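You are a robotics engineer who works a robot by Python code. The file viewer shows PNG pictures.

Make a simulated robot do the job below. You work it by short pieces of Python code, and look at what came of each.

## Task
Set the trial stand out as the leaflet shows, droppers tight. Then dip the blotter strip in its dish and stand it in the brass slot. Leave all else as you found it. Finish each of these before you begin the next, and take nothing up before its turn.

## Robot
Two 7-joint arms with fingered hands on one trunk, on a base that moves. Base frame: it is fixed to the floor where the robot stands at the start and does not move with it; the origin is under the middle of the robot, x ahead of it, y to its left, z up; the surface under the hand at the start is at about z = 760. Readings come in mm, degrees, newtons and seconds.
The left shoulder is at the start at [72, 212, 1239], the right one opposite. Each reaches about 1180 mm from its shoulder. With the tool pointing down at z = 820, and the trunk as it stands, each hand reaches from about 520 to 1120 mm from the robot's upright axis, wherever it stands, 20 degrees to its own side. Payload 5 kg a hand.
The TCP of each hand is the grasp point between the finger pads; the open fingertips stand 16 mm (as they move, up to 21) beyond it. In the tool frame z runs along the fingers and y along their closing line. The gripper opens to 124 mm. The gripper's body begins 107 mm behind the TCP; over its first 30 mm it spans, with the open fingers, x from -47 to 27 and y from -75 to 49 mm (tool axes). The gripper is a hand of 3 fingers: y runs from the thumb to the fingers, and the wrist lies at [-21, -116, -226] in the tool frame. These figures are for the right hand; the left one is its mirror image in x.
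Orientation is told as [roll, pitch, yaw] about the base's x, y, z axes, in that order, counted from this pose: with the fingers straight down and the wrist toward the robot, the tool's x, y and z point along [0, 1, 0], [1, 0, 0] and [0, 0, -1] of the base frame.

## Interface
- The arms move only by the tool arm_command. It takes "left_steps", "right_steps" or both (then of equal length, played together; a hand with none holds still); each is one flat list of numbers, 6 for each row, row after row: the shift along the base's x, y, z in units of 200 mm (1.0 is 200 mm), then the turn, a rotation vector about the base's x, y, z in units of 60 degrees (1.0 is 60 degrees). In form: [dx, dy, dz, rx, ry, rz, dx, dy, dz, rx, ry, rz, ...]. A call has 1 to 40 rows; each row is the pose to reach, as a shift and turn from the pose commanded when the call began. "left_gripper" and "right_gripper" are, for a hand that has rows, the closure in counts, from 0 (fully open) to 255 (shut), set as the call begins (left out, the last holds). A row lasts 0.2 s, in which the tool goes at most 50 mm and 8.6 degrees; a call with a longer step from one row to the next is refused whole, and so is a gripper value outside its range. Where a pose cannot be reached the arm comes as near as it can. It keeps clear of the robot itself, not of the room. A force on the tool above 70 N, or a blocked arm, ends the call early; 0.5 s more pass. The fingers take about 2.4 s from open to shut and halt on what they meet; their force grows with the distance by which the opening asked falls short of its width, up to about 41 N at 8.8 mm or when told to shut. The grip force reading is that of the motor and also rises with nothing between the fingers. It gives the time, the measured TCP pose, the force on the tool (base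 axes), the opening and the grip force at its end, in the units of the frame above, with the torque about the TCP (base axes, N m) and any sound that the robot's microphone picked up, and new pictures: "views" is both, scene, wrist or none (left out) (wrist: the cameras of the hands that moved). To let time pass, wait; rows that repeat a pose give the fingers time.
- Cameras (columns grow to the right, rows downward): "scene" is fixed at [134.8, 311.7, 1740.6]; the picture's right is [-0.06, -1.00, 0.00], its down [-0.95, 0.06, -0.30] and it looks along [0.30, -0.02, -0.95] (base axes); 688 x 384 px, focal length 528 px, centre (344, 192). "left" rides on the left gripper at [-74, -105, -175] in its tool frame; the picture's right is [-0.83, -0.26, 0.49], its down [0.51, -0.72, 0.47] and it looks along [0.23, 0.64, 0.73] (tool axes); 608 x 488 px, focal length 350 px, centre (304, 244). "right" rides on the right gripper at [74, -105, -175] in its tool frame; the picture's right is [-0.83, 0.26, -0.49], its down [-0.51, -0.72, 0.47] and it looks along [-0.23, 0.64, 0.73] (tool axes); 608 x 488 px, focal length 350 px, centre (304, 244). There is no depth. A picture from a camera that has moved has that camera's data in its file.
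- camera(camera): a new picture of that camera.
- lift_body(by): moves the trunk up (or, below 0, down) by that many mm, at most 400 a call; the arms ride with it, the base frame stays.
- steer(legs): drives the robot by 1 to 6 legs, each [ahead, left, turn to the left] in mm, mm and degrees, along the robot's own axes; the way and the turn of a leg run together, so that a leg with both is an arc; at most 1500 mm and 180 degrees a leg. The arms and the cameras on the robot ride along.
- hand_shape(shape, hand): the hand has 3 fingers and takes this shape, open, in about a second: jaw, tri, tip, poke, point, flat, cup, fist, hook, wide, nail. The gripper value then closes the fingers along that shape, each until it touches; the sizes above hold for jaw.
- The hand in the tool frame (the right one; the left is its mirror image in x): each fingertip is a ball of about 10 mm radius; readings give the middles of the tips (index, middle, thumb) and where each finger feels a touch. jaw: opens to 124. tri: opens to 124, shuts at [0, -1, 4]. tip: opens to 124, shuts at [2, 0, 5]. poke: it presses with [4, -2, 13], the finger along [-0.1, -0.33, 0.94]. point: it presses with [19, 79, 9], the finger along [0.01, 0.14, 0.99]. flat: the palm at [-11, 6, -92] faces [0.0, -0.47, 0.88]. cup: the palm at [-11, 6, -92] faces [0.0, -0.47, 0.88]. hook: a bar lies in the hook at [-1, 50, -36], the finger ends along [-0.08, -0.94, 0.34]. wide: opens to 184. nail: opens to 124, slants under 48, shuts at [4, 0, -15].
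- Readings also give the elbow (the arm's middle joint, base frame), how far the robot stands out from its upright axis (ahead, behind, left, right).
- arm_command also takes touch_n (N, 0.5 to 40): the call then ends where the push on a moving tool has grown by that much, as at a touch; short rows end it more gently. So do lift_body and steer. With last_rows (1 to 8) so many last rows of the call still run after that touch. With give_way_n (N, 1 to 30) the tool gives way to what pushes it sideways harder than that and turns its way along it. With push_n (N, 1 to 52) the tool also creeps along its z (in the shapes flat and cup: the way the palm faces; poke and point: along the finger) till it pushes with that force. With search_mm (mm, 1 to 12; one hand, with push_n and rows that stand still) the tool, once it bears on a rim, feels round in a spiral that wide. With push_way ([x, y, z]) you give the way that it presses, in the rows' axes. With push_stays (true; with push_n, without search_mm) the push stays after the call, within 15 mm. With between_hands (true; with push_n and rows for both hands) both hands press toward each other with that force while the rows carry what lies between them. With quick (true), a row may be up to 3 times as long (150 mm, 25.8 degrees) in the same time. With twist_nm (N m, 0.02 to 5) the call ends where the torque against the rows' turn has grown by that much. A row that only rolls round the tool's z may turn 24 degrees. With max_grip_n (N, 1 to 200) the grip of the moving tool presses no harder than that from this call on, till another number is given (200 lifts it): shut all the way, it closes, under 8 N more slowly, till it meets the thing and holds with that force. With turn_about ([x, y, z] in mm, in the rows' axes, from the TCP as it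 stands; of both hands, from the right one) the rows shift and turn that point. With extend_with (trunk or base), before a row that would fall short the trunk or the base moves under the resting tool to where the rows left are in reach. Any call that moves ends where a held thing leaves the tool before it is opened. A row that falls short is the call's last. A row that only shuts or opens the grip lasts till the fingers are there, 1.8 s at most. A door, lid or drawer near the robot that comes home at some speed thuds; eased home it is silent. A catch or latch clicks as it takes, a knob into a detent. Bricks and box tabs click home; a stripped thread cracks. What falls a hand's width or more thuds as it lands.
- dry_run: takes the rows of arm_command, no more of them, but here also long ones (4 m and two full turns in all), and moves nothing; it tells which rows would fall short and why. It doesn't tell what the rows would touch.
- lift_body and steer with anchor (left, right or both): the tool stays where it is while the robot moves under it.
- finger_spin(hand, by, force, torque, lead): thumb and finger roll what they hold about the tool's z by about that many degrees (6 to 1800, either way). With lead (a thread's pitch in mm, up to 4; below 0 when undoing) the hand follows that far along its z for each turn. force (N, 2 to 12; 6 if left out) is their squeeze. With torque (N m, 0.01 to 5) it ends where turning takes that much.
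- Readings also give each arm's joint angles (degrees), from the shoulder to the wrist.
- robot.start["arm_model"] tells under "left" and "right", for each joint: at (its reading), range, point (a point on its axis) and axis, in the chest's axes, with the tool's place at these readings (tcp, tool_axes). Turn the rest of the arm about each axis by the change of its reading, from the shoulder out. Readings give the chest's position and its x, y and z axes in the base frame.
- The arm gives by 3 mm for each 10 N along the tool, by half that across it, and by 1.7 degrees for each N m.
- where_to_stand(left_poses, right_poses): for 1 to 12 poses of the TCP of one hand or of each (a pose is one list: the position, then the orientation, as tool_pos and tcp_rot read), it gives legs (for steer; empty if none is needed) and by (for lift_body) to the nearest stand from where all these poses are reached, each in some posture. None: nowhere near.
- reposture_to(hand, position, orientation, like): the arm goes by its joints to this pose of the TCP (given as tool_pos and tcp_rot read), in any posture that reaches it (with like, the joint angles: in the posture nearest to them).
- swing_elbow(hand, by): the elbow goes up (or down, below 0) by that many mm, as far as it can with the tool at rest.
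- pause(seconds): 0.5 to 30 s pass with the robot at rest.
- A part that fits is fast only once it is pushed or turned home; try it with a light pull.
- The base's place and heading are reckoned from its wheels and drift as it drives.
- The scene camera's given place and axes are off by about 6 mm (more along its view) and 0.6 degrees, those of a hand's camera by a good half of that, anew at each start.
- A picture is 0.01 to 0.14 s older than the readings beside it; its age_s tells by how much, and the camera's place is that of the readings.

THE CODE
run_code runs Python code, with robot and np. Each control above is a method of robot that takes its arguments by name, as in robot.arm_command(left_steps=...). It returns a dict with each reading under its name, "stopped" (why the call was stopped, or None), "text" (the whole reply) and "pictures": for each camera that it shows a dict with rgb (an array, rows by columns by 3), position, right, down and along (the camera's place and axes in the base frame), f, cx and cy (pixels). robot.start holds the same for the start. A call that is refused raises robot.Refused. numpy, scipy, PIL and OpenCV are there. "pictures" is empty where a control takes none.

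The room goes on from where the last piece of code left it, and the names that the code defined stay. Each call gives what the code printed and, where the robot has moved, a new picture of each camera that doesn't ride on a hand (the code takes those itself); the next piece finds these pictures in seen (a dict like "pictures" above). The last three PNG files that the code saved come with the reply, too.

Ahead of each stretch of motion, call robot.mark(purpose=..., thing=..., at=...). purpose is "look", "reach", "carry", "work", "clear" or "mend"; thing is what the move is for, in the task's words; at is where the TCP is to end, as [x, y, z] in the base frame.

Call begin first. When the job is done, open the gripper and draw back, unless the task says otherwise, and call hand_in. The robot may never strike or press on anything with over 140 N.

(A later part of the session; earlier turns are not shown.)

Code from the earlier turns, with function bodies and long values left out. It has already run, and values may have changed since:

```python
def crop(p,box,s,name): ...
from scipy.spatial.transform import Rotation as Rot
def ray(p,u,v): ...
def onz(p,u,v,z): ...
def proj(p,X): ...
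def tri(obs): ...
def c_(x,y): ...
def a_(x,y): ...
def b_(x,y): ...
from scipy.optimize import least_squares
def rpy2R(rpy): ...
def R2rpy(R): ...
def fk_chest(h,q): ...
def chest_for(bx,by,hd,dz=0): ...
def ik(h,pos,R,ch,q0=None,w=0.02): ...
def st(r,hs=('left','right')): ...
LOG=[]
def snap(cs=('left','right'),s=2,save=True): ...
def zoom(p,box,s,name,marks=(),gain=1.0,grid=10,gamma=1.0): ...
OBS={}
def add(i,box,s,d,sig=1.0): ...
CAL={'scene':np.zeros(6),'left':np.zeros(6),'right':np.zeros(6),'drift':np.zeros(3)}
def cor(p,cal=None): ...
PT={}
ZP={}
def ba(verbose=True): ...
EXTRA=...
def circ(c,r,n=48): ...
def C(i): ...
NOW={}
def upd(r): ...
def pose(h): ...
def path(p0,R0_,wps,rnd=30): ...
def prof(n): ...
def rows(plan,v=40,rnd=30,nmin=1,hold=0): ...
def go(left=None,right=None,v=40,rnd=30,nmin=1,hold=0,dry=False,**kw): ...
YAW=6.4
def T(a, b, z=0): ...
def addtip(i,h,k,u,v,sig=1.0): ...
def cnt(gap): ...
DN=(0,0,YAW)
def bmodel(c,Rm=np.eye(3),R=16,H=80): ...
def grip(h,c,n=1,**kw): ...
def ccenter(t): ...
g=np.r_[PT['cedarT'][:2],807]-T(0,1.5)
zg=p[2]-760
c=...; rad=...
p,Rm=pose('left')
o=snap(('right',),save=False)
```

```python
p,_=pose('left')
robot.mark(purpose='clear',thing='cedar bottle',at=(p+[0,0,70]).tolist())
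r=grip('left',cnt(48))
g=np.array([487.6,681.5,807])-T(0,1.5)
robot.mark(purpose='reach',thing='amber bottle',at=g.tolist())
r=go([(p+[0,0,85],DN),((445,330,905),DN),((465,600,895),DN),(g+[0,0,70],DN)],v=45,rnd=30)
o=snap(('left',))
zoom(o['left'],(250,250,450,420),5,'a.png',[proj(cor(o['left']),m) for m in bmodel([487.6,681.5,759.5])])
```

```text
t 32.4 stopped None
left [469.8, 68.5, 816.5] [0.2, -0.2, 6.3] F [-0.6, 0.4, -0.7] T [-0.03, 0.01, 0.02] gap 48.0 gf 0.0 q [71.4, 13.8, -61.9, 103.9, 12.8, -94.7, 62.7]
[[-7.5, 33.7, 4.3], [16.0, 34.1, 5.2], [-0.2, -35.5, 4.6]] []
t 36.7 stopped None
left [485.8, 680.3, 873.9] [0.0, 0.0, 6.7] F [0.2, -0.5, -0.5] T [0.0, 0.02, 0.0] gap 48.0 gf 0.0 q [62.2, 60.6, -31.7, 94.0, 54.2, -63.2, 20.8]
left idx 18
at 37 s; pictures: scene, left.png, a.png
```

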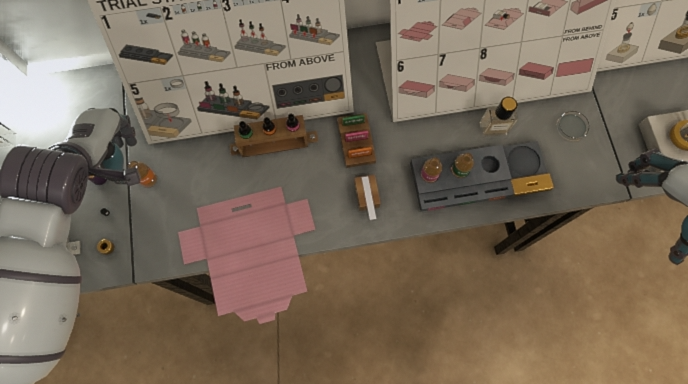

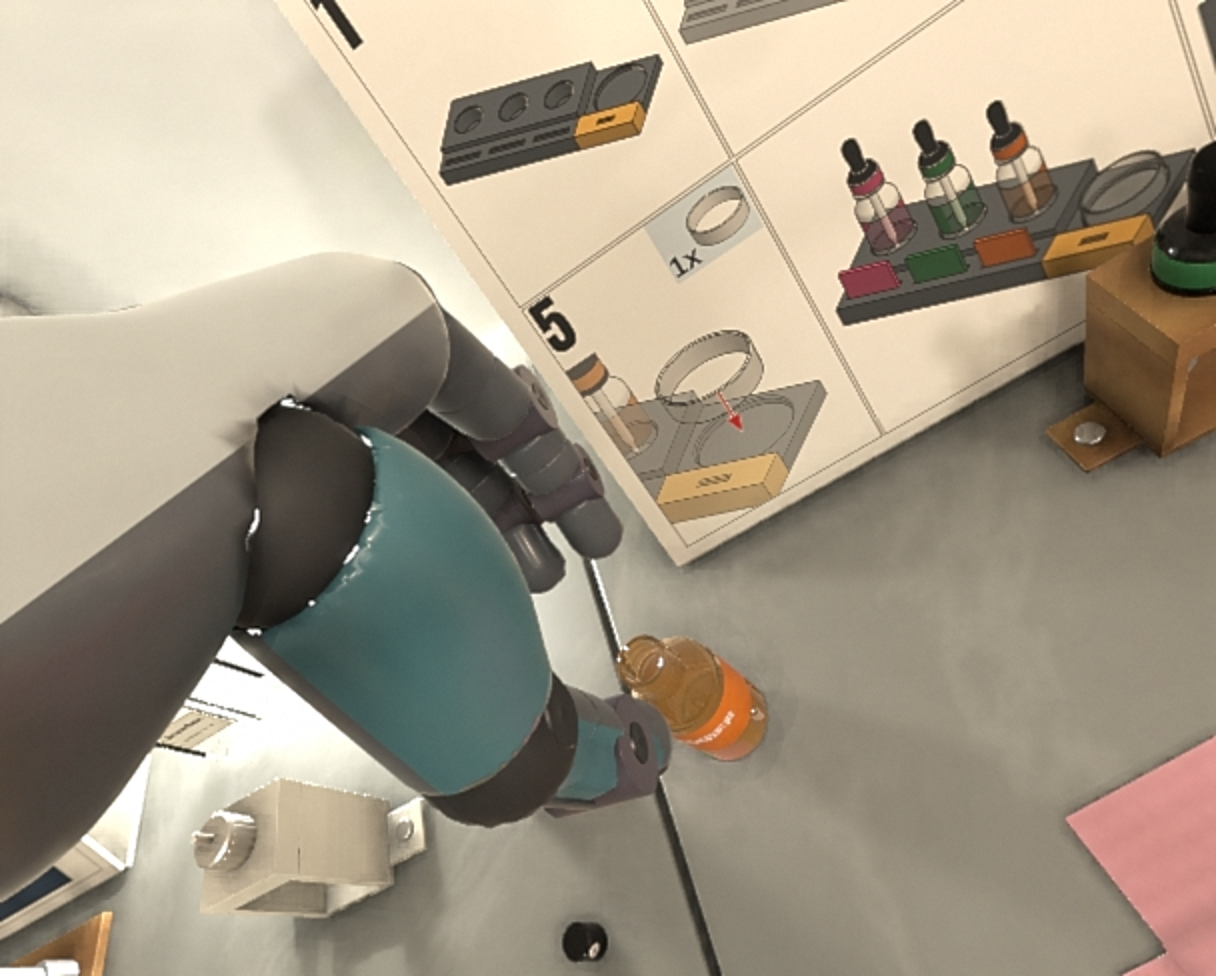

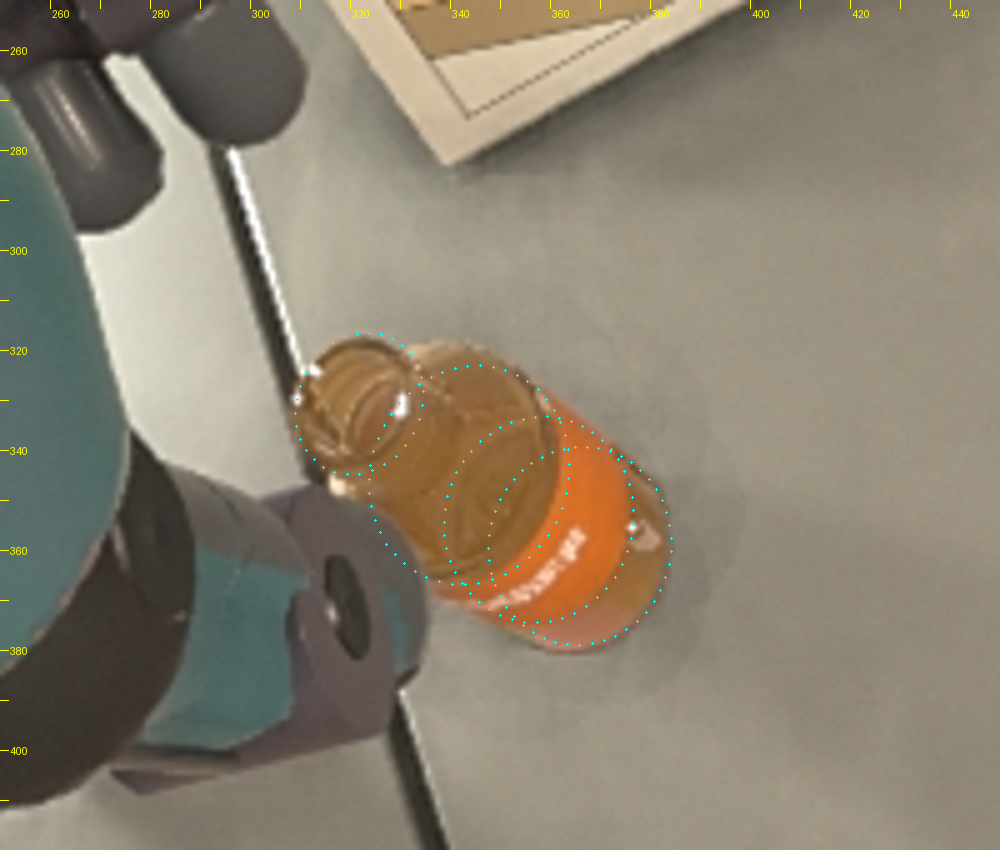

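```python
g=np.array([487.0,681.5,806])-T(0,1.5)
r=go([(g,DN)],v=30)
r=grip('left',255,max_grip_n=12)
c,rad=ccenter(NOW['left_touch']);print(c,rad)
p,Rm=pose('left'); zg=p[2]-760
if abs(rad-16)<2:
    tgt=np.r_[PT['h3'][:2],783+zg+18]-T(c[1]+1.5,c[0])
    robot.mark(purpose='carry',thing='amber bottle',at=[tgt[0],tgt[1],815])
    r=go([(p+[-5,0,70],DN),((455,480,900),DN),((445,200,925),DN),((tgt[0]-4,tgt[1],925),DN),(tgt,DN)],v=42,rnd=30)
    o=snap(save=False)
    c,rad=ccenter(NOW['left_touch']);print(c,rad)
    p,Rm=pose('left');bb=p+Rm@np.r_[c,zg];print(bb,PT['h3'])
    ms=bmodel(bb)+[circ(PT[k],17.7) for k in('h3',)]
    zoom(o['left'],(200,150,480,420),4,'a.png',[proj(cor(o['left']),m) for m in ms])
    zoom(o['right'],(130,50,310,200),6,'b.png',[proj(cor(o['right']),m) for m in ms],gain=1.6)
```

```text
t 38.0 stopped None
left [487.4, 680.7, 807.8] [-0.1, 0.1, 6.1] F [1.2, -0.2, 0.1] T [0.02, 0.04, -0.02] gap 48.0 gf 0.0 q [59.1, 58.6, -33.7, 90.4, 52.0, -57.3, 19.9]
t 39.6 stopped None
left [489.9, 680.2, 807.7] [0.0, 0.1, 6.1] F [-0.5, -0.6, 0.5] T [-0.01, 0.02, 0.0] gap 25.0 gf 6.5 q [59.1, 58.6, -33.6, 90.5, 52.0, -57.3, 19.9]
[[-8.5, 20.1, 5.6], [16.2, 18.7, 5.4], [0.1, -26.0, 3.5]] ['left_touch: [[-4.4, 13.4, 5.5], [10.8, 11.6, 5.3], [-0.6, -17.8, 4.0]]']
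[ 1.5 -1.7] 16.22796595793096
t 44.7 stopped None
left [476.2, 5.4, 848.1] [0.0, -0.1, 6.8] F [-0.2, 0.5, -0.4] T [0.0, 0.0, -0.01] gap 21.6 gf 12.1 q [82.5, 9.9, -71.8, 99.7, 20.7, -95.9, 73.0]
  > left_touch: [[-4.6, 14.4, 5.1], [11.4, 12.0, 6.0], [1.1, -16.8, 4.3]]
left idx 19
right idx 20
[ 1.3 -0.6] 16.163196783543047
[475.5   6.6 800.4] [475.8   8.1 783.2]
at 45 s; pictures: scene, a.png, b.png
```

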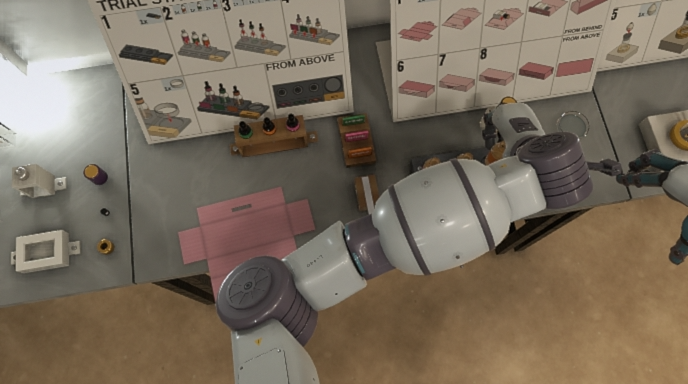

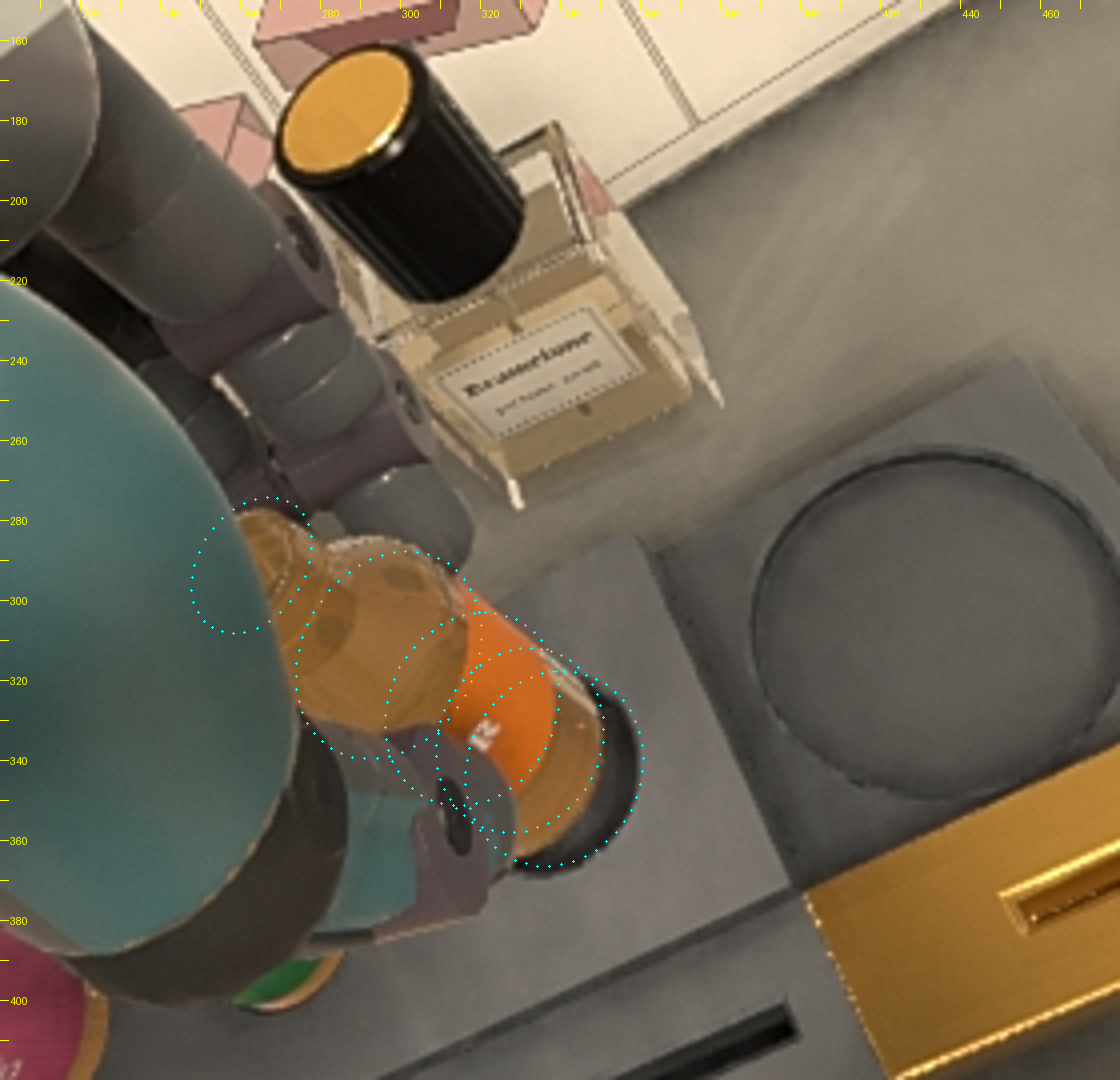

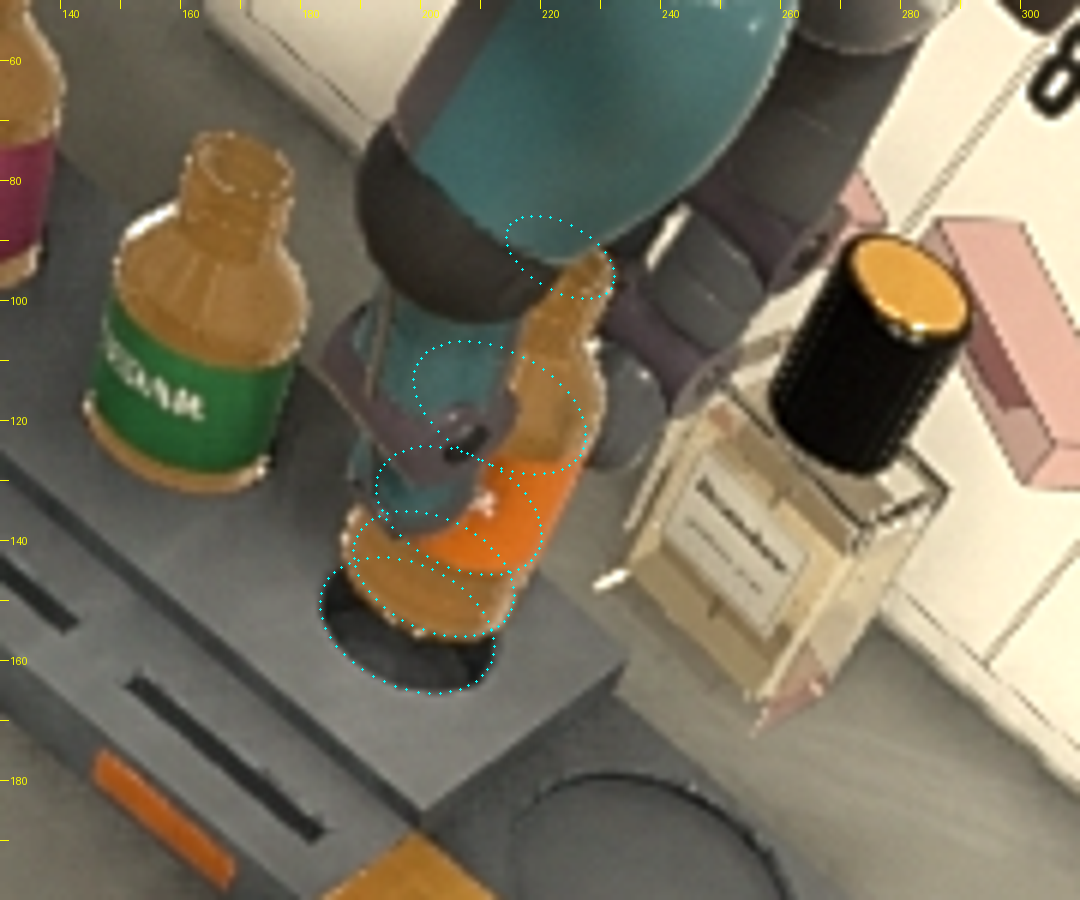

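```python
p,Rm=pose('left')
r=go([(p+[1.2,0.4,-10],DN),(p+[1.2,0.4,-39],DN)],v=10,rnd=5,touch_n=4)
o=snap(save=False); zoom(o['right'],(130,50,310,200),5,'a.png',gain=1.6);zoom(o['left'],(200,100,608,488),3,'b.png')
```

```text
t 47.0 stopped stopped in row 6 (left hand): the force on the tool changed by as much as was asked; the commanded pose now lies on the row's line, as far along as the tool got
left [476.3, 5.5, 815.9] [-0.1, -0.1, 6.3] F [1.5, 0.9, 0.3] T [0.01, -0.02, -0.03] gap 22.4 gf 12.3 q [81.0, 10.3, -73.4, 98.2, 19.2, -92.7, 73.3]
  > left_touch: [[-5.1, 12.9, 4.7], [10.7, 12.7, 5.7], [0.0, -17.4, 4.3]]
left idx 21
right idx 22
at 47 s; pictures: scene, a.png, b.png
```

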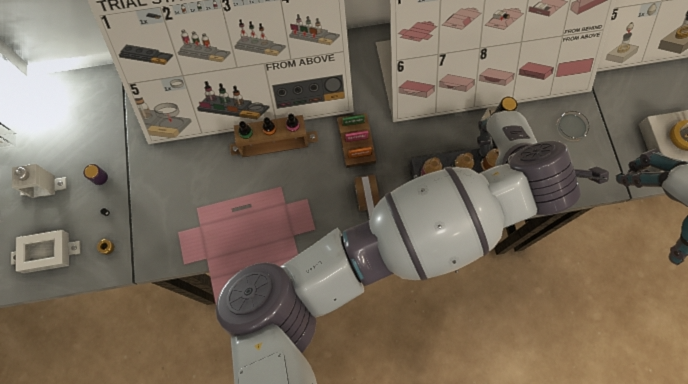

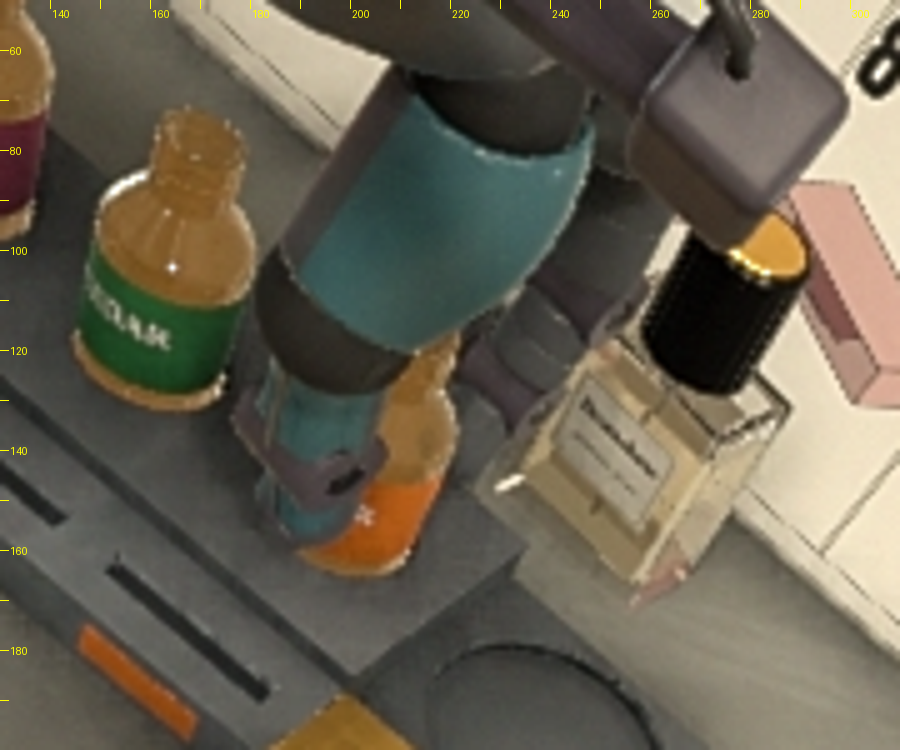

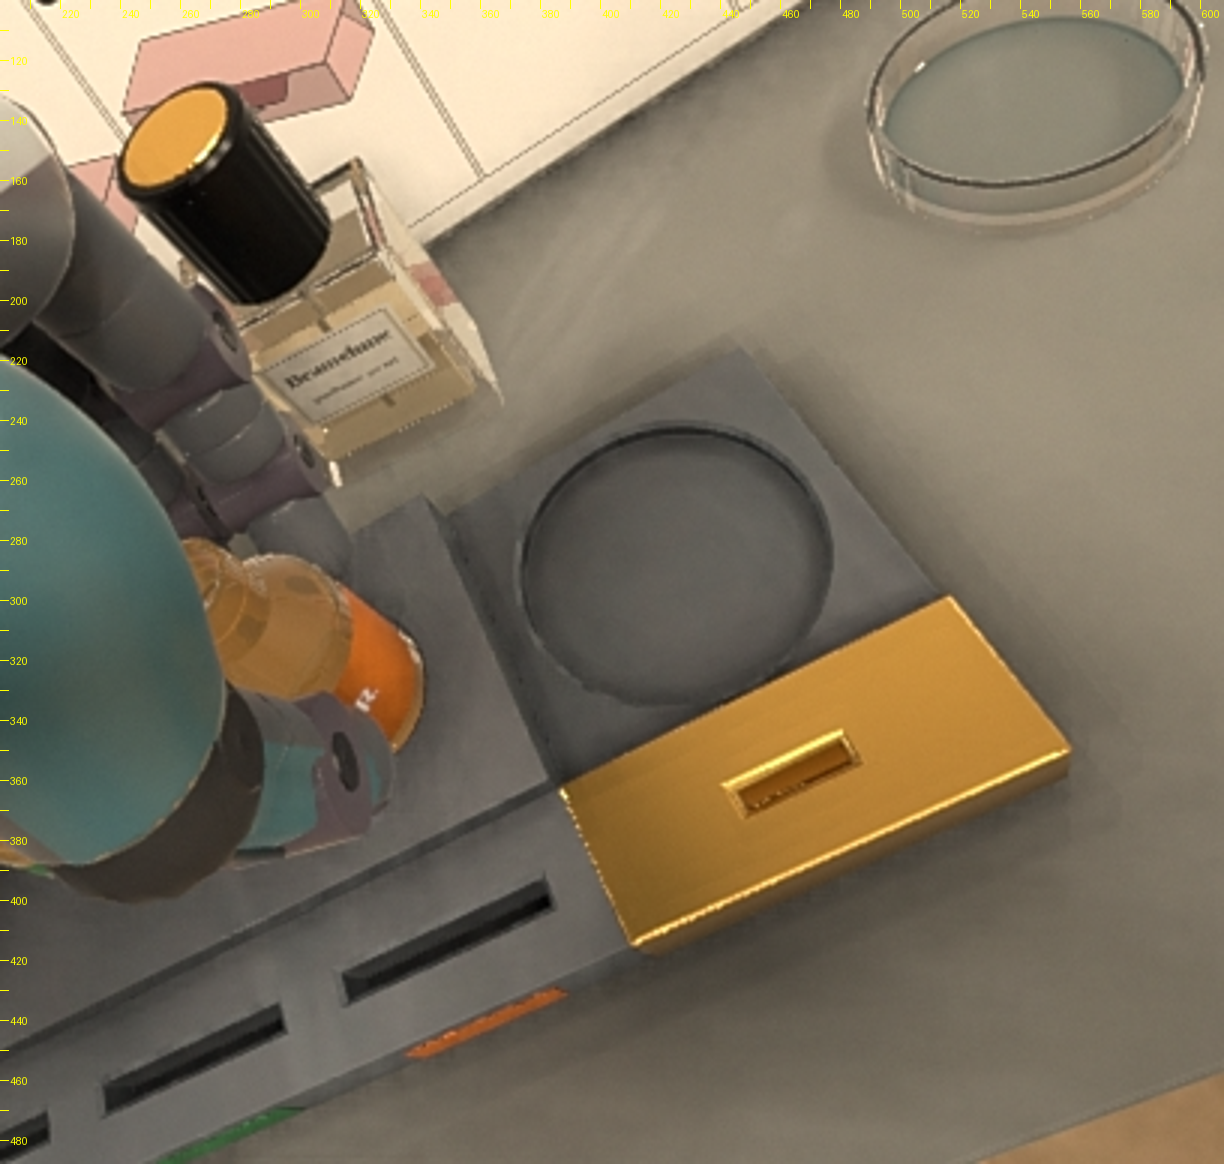

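```python
add(21,(200,100),3,dict(brBL=(560,791),brBR=(952,596),brFR=(1071,750),brFL=(634,946),brs=(791,774),s3l=(343,987),s3r=(550,892),s2l=(104,1099),s2r=(284,1020),sBM=(425,496),sBR=(738,341),perf=(175,137)))
add(18,(0,0),2,dict(scrL=(1089,432),lfBL=(681,566),lfX=(735,158),amberT=(643,661),cD=(1066,818),rkBL=(1087,276),lfQ=(845,325)),1.3)
ba(['h1','h2','h3','s1l','s1r','s2l','s2r','s3l','s3r','cA','rkBL','rkBR','brs','dG','dA','dR'])
def dmodel(c,Rm=np.eye(3)):
    loc=[circ((0,0,0),13),circ((0,0,12),13),circ((0,0,17),6,24),circ((0,0,40),6,24),circ((0,0,-55),2,8),circ((0,0,-45),3.5,12)]
    return [np.array(c)+m@Rm.T for m in loc]
D={'cedar':np.array([548,478.5,826]),'amber':np.array([553,433.5,826]),'rose':np.array([558,388.5,826])}
ms=sum([dmodel(D[k]) for k in D],[])
zoom(LOG[13],(380,90,608,310),5,'a.png',[proj(C(13),m) for m in ms],gain=1.3)
zoom(LOG[2],(40,40,190,190),7,'b.png',[proj(C(2),m) for m in ms],gain=1.7)
zoom(LOG[9],(470,30,608,230),6,'c.png',[proj(C(9),m) for m in ms],gain=1.5)
```

```text
scene [1.94, 1.46, -7.38, 0.16, -0.29, -0.37] sd [2.66, 3.53, 1.65, 0.2, 0.14, 0.04]
left [3.32, 2.89, 9.83, 0.08, -0.18, -0.12] sd [0.61, 0.85, 1.51, 0.04, 0.06, 0.04]
right [4.97, 5.94, 3.1, -0.39, -0.39, 0.23] sd [0.97, 0.9, 1.66, 0.11, 0.12, 0.04]
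drift [-2.93, 3.84, 0.06] sd [0.48, 0.66, 0.07]
cA [461.6 420.  758.6] {0: 0.4, 2: 0.2, 4: 0.2, 1: 0.1, 10: 0.6, 13: 0.2}
rkBL [567.6 501.9 823.3] {0: 0.3, 4: 0.2, 1: 0.2, 6: 0.7, 8: 0.9, 13: 1.4, 18: 1.0}
rkBR [583.2 369.1 823.6] {0: 0.3, 2: 0.3, 4: 0.1}
dG [550.7 477.9 864.4] {0: 0.1, 2: 1.4, 4: 0.8, 1: 1.2, 6: 2.2}
dA [556.6 433.2 862.6] {0: 0.4, 2: 1.6, 4: 1.2, 6: 1.0}
dR [559.7 387.7 866.8] {0: 0.3, 2: 0.2, 4: 0.2}
h1 [464.5 128.  782.1] {0: 0.2, 2: 0.4, 7: 0.5}
s1l [411.  144.3 776.3] {0: 0.4, 2: 0.4, 7: 0.9, 10: 0.2}
s3r [429.3 -20.2 776.5] {0: 0.3, 2: 0.3, 7: 0.4, 10: 1.0, 21: 0.7}
h2 [471.2  68.  782.1] {7: 0.1, 0: 0.4, 10: 0.1}
s1r [416.   98.5 776.4] {7: 0.6, 0: 0.2, 10: 0.4}
s2l [417.6  85.3 776.2] {7: 0.7, 0: 0.2, 10: 0.2, 21: 0.1}
s2r [422.2  39.2 776.9] {7: 0.3, 0: 0.0, 10: 1.1, 21: 1.0}
h3 [477.9   8.  782.2] {7: 0.4, 0: 0.4, 10: 0.3}
s3l [424.5  25.5 776.4] {7: 1.3, 0: 0.4, 10: 0.4, 21: 0.6}
brs [435.9 -68.  776.3] {7: 1.1, 0: 0.3, 2: 0.4, 21: 0.5}
at 47 s; pictures: a.png, b.png, c.png
```

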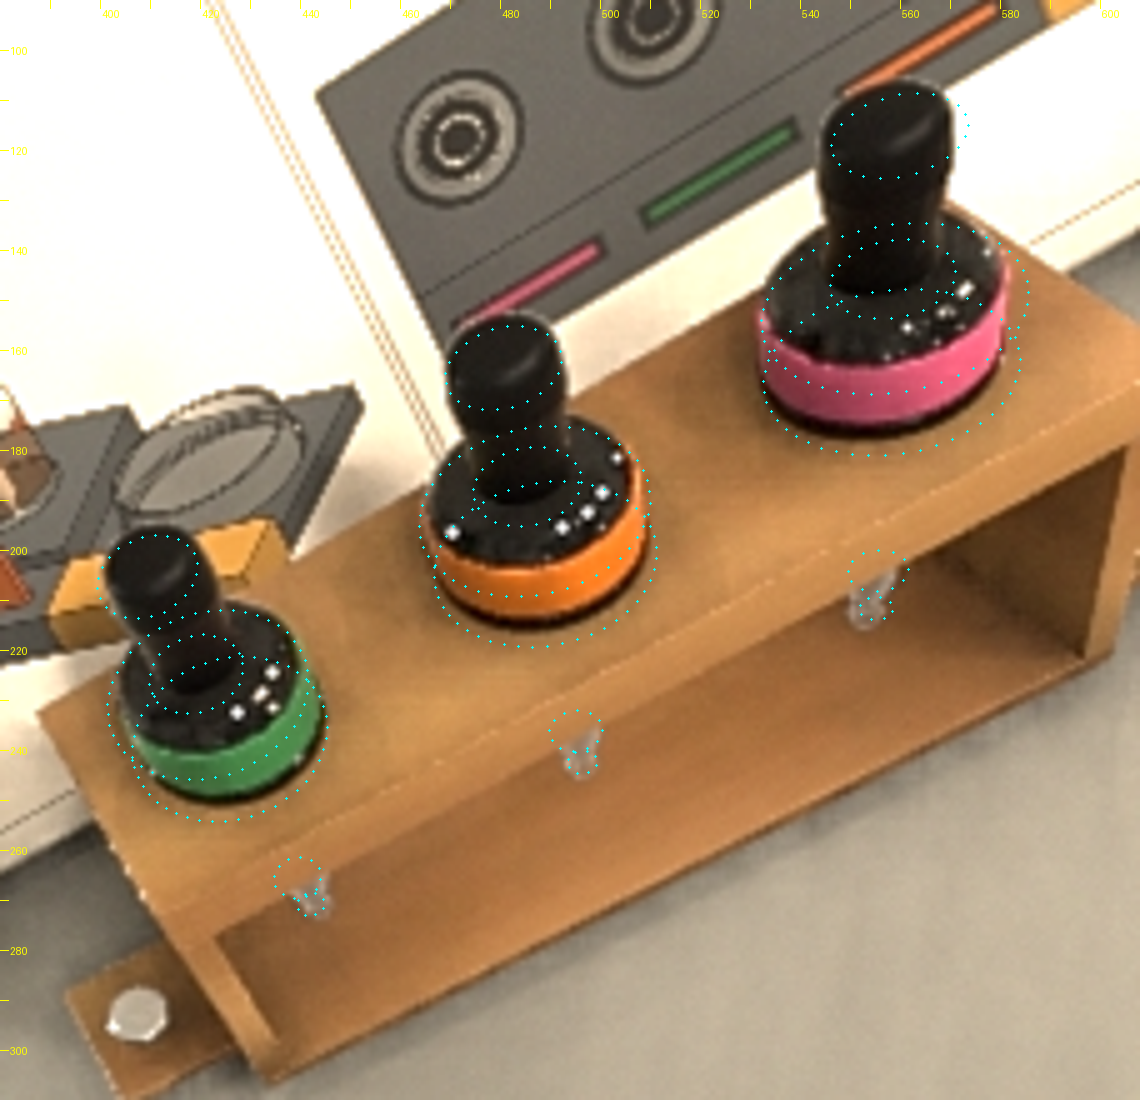

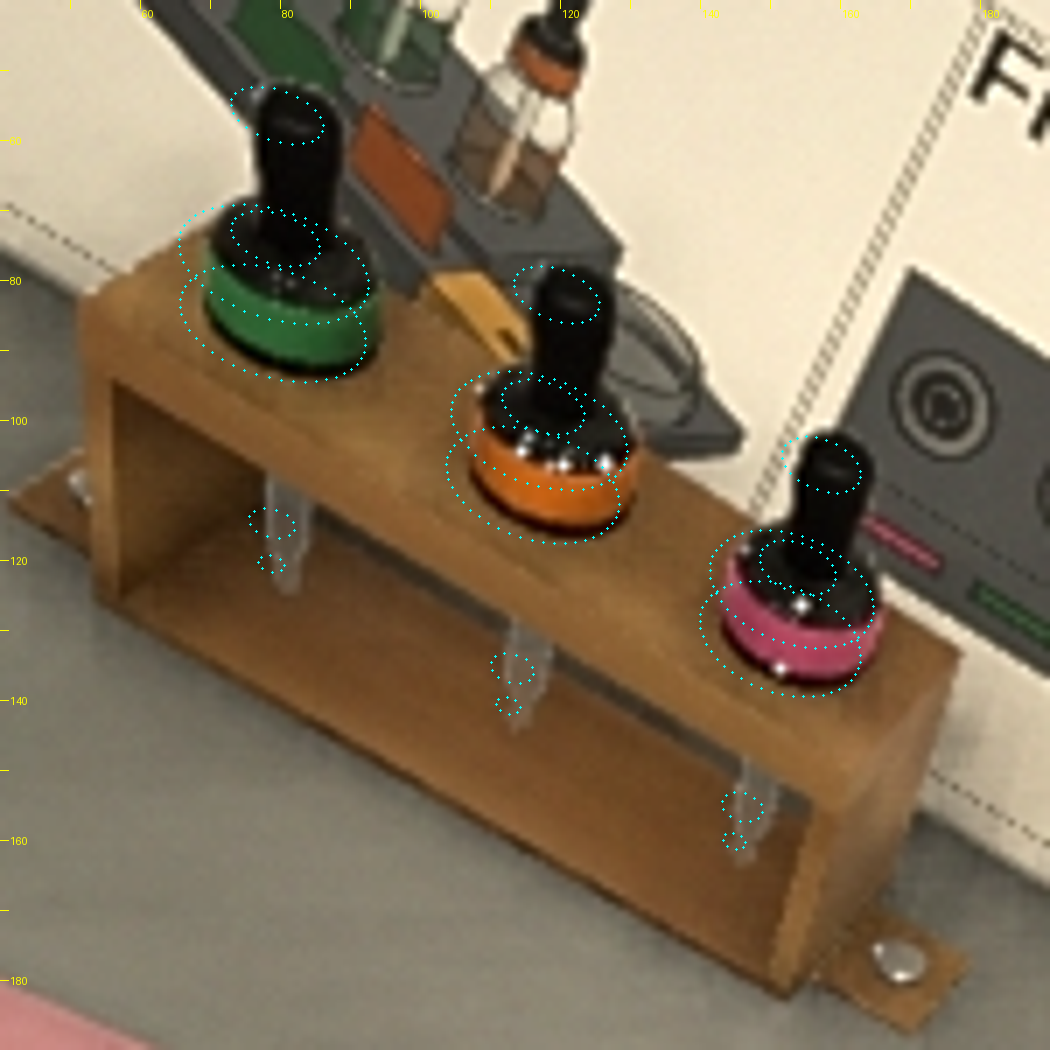

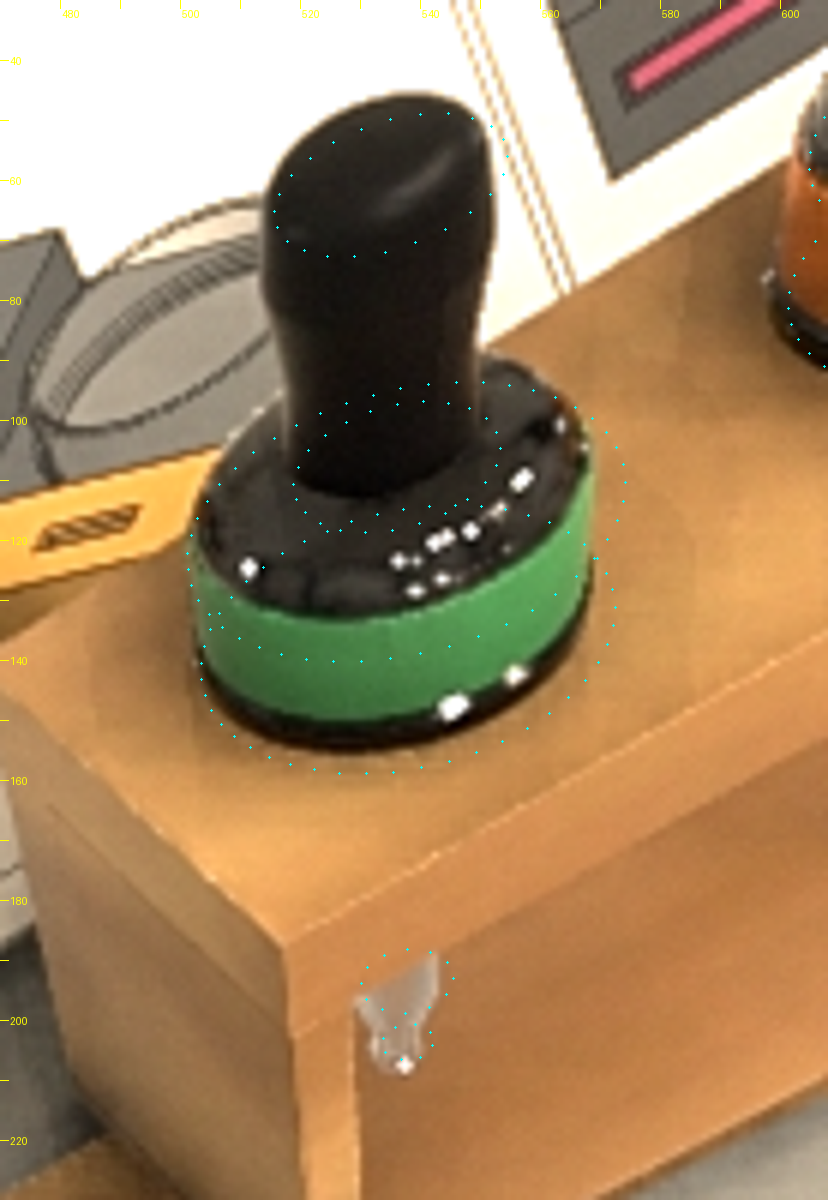

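```python
from scipy.sparse import lil_matrix
PC={}
def cor(p,cal=None,pc=None):
    cal=cal or CAL
    A=np.array([p['right'],p['down'],p['along']],float).T
    U,_,Vt=np.linalg.svd(A);A=U@Vt
    c=cal[p['cam']]; pos=np.array(p['position'],float)+A@c[:3]; A=A@Rot.from_rotvec(np.radians(c[3:6])).as_matrix()
    if p.get('ep',1)==0 and p['cam']!='scene':
        Rz=Rot.from_euler('z',cal['drift'][2],degrees=True).as_matrix(); pos=Rz@pos+np.r_[cal['drift'][:2],0];A=Rz@A
    if pc is not None:
        Rp=Rot.from_rotvec(np.radians(pc[3:])).as_matrix(); piv=pos+A@[0,44,212]
        pos=piv+Rp@(pos-piv)+pc[:3];A=Rp@A
    return dict(p,position=pos,right=A[:,0],down=A[:,1],along=A[:,2])
def C(i): return cor(LOG[i],pc=PC.get(i))
def ba(verbose=()):
    names=[n for n in OBS if len(OBS[n])>=2]
    X0=[PT[n] if n in PT else tri([(C(i),u,v) for i,(u,v,s) in OBS[n].items()])[0] for n in names]
    idx=sorted({i for n in names for i in OBS[n]}); hid=[i for i in idx if LOG[i]['cam']!='scene']; m=6*len(hid)
    per={i:([k for k,n in enumerate(names) if i in OBS[n]],np.array([OBS[n][i] for n in names if i in OBS[n]])) for i in idx}
    def unp(x): return {'scene':x[0:6],'left':x[6:12],'right':x[12:18],'drift':x[18:21]},dict(zip(hid,x[21:21+m].reshape(-1,6))),x[21+m:].reshape(-1,3)
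    def f(x):
        cal,pc,X=unp(x); res=[cal['scene']/[5,5,8,.5,.5,.5],cal['left']/[2.5,2.5,3.5,.3,.3,.3],cal['right']/[2.5,2.5,3.5,.3,.3,.3],cal['drift']/[6,6,.6]]
        res+=[pc[i]/[.8,.8,.8,.15,.15,.15] for i in hid]
        for i in idx:
            k,ob=per[i]; res.append(((proj(cor(LOG[i],cal,pc.get(i)),X[k])-ob[:,:2])/(0.5*ob[:,2:3])).ravel())
        res.append([(X[names.index(n)][2]-z)/s for n,(z,s) in ZP.items() if n in names])
        for fn in EXTRA: res.append(fn(cal,dict(zip(names,X))))
        return np.concatenate(res)
    x0=np.r_[CAL['scene'],CAL['left'],CAL['right'],CAL['drift'],np.ravel([PC.get(i,np.zeros(6)) for i in hid]),np.ravel(X0)]
    s=least_squares(f,x0,loss='soft_l1',f_scale=2,max_nfev=12)
    cal,pc,X=unp(s.x);CAL.update(cal);PC.update(pc);PT.update(dict(zip(names,X)))
    sd=np.sqrt(np.diag(np.linalg.inv(s.jac.T@s.jac)))
    for k,a in zip(CAL,(0,6,12,18)): print(k,np.round(CAL[k],2).tolist(),'sd',np.round(sd[a:a+len(CAL[k])],2).tolist())
    for n in names:
        if verbose is True or n in verbose: print(n,PT[n],{i:round(float(np.linalg.norm(proj(C(i),PT[n])-np.array(o[:2]))),1) for i,o in OBS[n].items()})
for k in('dG','dA','dR','faFR'): OBS.pop(k)
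ba(['h1','h2','h3','s1l','s1r','s2l','s2r','s3l','s3r','cA','rkBL','rkBR','brs'])
print({i:np.round(v,2).tolist() for i,v in PC.items()})
print(NOW['left_elbow'],NOW['left_joint angles'],NOW['right_joint angles'])
def chest(): return np.array(NOW['chest position']),np.array(NOW['chest axes']).T
def HS(pitch,yaw=0):
    z=np.array([np.cos(np.radians(pitch)),0,-np.sin(np.radians(pitch))]); y=np.array([0,-1.,0]); x=np.cross(y,z)
    return Rot.from_euler('z',YAW+yaw,degrees=True).as_matrix()@np.c_[x,y,z]
def segd(p,a,b):
    t=np.clip((p-a)@(b-a)/((b-a)@(b-a)),0,1); return np.linalg.norm(p-a-t*(b-a)),t
for k in('h1','h2','h3'):
    ql,e,ell,wl=ik('left',np.r_[PT[k][:2],850],rpy2R(DN),chest(),np.array(NOW['left_joint angles']))
    for pit in(15,25):
        Rh=HS(pit); ph=np.r_[PT[k][:2],808]
        q,e2,el,wr=ik('right',ph,Rh,chest(),np.array([30,30,-20,110,-40,-50,40.]))
        cam=ph+Rh@[74,-105,-175]
        print(k,pit,'L',ql,ell,wl,'R',q,round(e2,1),el,wr,'cam',cam,segd(cam,wl,ell),segd(wr,wl,ell))
```

```text
scene [-1.21, 1.69, -8.63, 0.08, -0.15, -0.39] sd [2.96, 3.68, 2.03, 0.21, 0.16, 0.07]
left [1.84, 3.85, 7.5, -0.0, -0.02, -0.11] sd [0.79, 0.8, 2.07, 0.14, 0.13, 0.09]
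right [3.43, 6.18, 0.17, -0.35, -0.26, 0.2] sd [0.99, 1.03, 2.03, 0.16, 0.16, 0.12]
drift [-2.37, 2.89, 0.09] sd [1.05, 1.45, 0.13]
cA [459.2 420.6 760.7] {0: 0.4, 2: 0.3, 4: 0.2, 1: 0.1, 10: 0.6, 13: 0.1}
rkBL [565.  502.1 825.1] {0: 0.2, 4: 0.3, 1: 0.1, 6: 0.5, 8: 0.7, 13: 0.5, 18: 0.2}
rkBR [580.2 369.9 825.7] {0: 0.2, 2: 0.2, 4: 0.0}
h1 [462.4 128.9 783.7] {0: 0.1, 2: 0.2, 7: 0.2}
s1l [408.9 145.6 777.4] {0: 0.2, 2: 0.1, 7: 0.5, 10: 0.3}
s3r [427.4 -19.5 777.5] {0: 0.3, 2: 0.2, 7: 0.5, 10: 0.3, 21: 0.2}
h2 [469.1  69.1 783.7] {7: 0.4, 0: 0.3, 10: 0.2}
s1r [413.9  99.8 777.6] {7: 0.7, 0: 0.3, 10: 0.2}
s2l [415.7  86.4 777.1] {7: 0.3, 0: 0.3, 10: 0.5, 21: 0.4}
s2r [420.2  40.2 777.8] {7: 0.7, 0: 0.2, 10: 0.5, 21: 0.6}
h3 [475.6   9.1 783.7] {7: 0.2, 0: 0.4, 10: 0.2}
s3l [422.5  26.5 777.2] {7: 0.8, 0: 0.3, 10: 0.3, 21: 0.1}
brs [433.9 -67.7 777.3] {7: 0.5, 0: 0.3, 2: 0.5, 21: 0.3}
{1: [0.01, 0.11, 0.36, -0.02, -0.08, 0.06], 2: [-0.31, -0.36, -0.28, 0.06, 0.0, 0.09], 4: [-0.0, 0.42, -0.19, 0.02, 0.01, 0.05], 5: [-0.04, -0.37, -0.06, -0.1, 0.03, -0.03], 6: [0.35, -0.91, -0.82, -0.03, -0.03, -0.04], 7: [-0.1, 0.22, 0.09, 0.12, 0.08, -0.07], 8: [-0.33, -0.43, 0.23, 0.02, -0.06, 0.03], 10: [0.1, 0.66, 0.07, 0.07, -0.06, -0.04], 13: [0.15, 0.49, 0.73, -0.08, 0.01, -0.01], 18: [-0.12, 0.4, 0.09, 0.01, 0.06, -0.02], 21: [0.34, -0.32, -0.29, 0.02, 0.09, 0.01]}
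[197.7, 421.3, 966.0] [81.0, 10.3, -73.4, 98.2, 19.2, -92.7, 73.3] [60.4, 94.5, -47.6, 138.7, 55.3, -48.7, 46.3]
h1 15 L [ 80.9  24.2 -69.  110.   24.3 -92.8  70. ] [161.2 530.1 985.1] [ 344.9  137.1 1075.6] R [ 25.5  -5.3 -29.8 103.9 -77.1 -71.3 150.2] 0.0 [-126.9  -34.4  765.4] [227.5 218.9 845.7] cam [301.7 216.5 924.8] (np.float64(129.3638016091512), np.float64(0.2688547029893898)) (np.float64(212.2613391326769), np.float64(0.37967064090897007))
h1 25 L [ 80.9  24.2 -69.  110.   24.3 -92.8  70. ] [161.2 530.1 985.1] [ 344.9  137.1 1075.6] R [ 24.9 -11.1 -25.5 106.7 -72.4 -71.9 135.5] 0.0 [-136.3    9.4  773.3] [237.3 220.1 883.9] cam [324.2 219.  949. ] (np.float64(108.14824406817006), np.float64(0.24172984369419573)) (np.float64(174.5251021324424), np.float64(0.3550271206113744))
h2 15 L [ 81.8  17.3 -70.4 105.5  22.6 -94.7  71.5] [184.9 476.9 980.9] [ 351.6   77.4 1075.6] R [ 22.8  -3.8 -23.7 107.8 -74.3 -65.6 147.7] 0.0 [-145.9  -53.   763.2] [234.1 159.2 845.7] cam [308.4 156.8 924.8] (np.float64(128.48405351678434), np.float64(0.2710066390194538)) (np.float64(213.14919417091642), np.float64(0.3771331822483032))
h2 25 L [ 81.8  17.3 -70.4 105.5  22.6 -94.7  71.5] [184.9 476.9 980.9] [ 351.6   77.4 1075.6] R [ 22.6 -10.2 -19.1 110.7 -68.8 -66.4 131.6] 0.0 [-151.8   -3.2  770.7] [244.  160.3 883.9] cam [330.8 159.3 949. ] (np.float64(106.52145896729742), np.float64(0.24539341113307442)) (np.float64(175.5055333176847), np.float64(0.35256630690400714))
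h3 15 L [ 82.8  10.4 -71.8 100.1  21.1 -95.6  72.7] [203.4 421.6 980.9] [ 358.2   17.4 1075.6] R [ 20.3  -3.7 -16.2 110.9 -71.  -58.8 144.4] 0.0 [-164.2  -60.3  763.2] [240.7  99.2 845.7] cam [315.   96.8 924.8] (np.float64(128.78120596471717), np.float64(0.2702986124648448)) (np.float64(214.92402252282767), np.float64(0.37197130228422903))
h3 25 L [ 82.8  10.4 -71.8 100.1  21.1 -95.6  72.7] [203.4 421.6 980.9] [ 358.2   17.4 1075.6] R [ 20.9 -10.7 -11.6 113.8 -64.4 -60.1 126.6] 0.0 [-164.5   -5.4  770.8] [250.6 100.3 883.9] cam [337.4  99.3 949. ] (np.float64(106.2042816039093), np.float64(0.2461042014309551)) (np.float64(177.27514643167157), np.float64(0.34803896340356283))
at 47 s; pictures: none, as the robot has not moved
```

```python
p,_=pose('left')
robot.mark(purpose='clear',thing='amber bottle',at=(p+[0,0,75]).tolist())
r=grip('left',cnt(42))
robot.mark(purpose='reach',thing='rose dropper',at=[558,389,843])
r=go([(p+[-3,0,92],DN),((470,250,925),DN),((515,385,920),DN)],v=45,rnd=30)
r=upd(robot.hand_shape(shape='tip',hand='left')); print(r['text'])
o=snap()
```

```text
t 48.3 stopped None
left [476.3, 5.5, 815.5] [-0.1, 0.0, 6.4] F [-0.1, 0.1, -0.2] T [-0.05, -0.01, 0.02] gap 40.7 gf 0.0 q [81.0, 10.3, -73.4, 98.2, 19.2, -92.7, 73.4]
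[[-9.2, 29.9, 5.0], [15.4, 31.4, 4.6], [0.3, -31.8, 3.6]] []
t 51.6 stopped None
left [515.9, 383.5, 920.4] [-0.1, 0.0, 6.3] F [-0.1, -0.9, -0.5] T [-0.01, 0.0, 0.03] gap 40.6 gf 0.1 q [81.6, 45.8, -55.0, 108.4, 40.5, -80.5, 50.7]
clock: 52.5
left_tool_pos: [515.9, 383.6, 920.8]
left_tcp_rot: [-0.1, 0.0, 6.4]
left_wrist_force: [0.5, 0.4, 0.2]
left_torque: [0.02, 0.0, -0.02]
left_finger_gap: 123.3
left_finger_force: 0.2
left_shape: tip
left_fingertips: [[-0.6, 70.9, 3.3], [13.3, -3.5, -52.2], [-0.2, -71.0, 3.4]]
left_joint angles: [81.6, 45.8, -55.0, 108.4, 40.4, -80.6, 50.7]
left_elbow: [73.0, 679.4, 1052.5]
right_tool_pos: [319.8, -187.9, 939.9]
right_tcp_rot: [0.3, -0.3, 19.5]
right_wrist_force: [-0.1, 0.9, 0.3]
right_torque: [0.0, -0.01, 0.0]
right_finger_gap: 123.8
right_finger_force: 0.1
right_shape: jaw
right_fingertips: [[8.6, 70.4, 3.9], [-16.6, 71.1, 5.5], [0.1, -72.0, 2.2]]
right_joint angles: [60.5, 94.6, -47.5, 138.8, 55.4, -48.7, 46.3]
right_elbow: [-68.5, -575.7, 1260.8]
trunk travel left (down, up): [-434.0, 129.0]
robot x, y, heading: [-233.4, 103.5, 6.7]
stands out: [861.0, 260.0, 629.0, 775.0]
chest position: [-179.7, 110.4, 1248.5]
chest axes: [[0.8835, 0.1047, -0.4566], [-0.1177, 0.9931, 0.0], [0.4534, 0.0537, 0.8897]]
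left idx 23
right idx 24
at 53 s; pictures: scene, left.png, right.png
```

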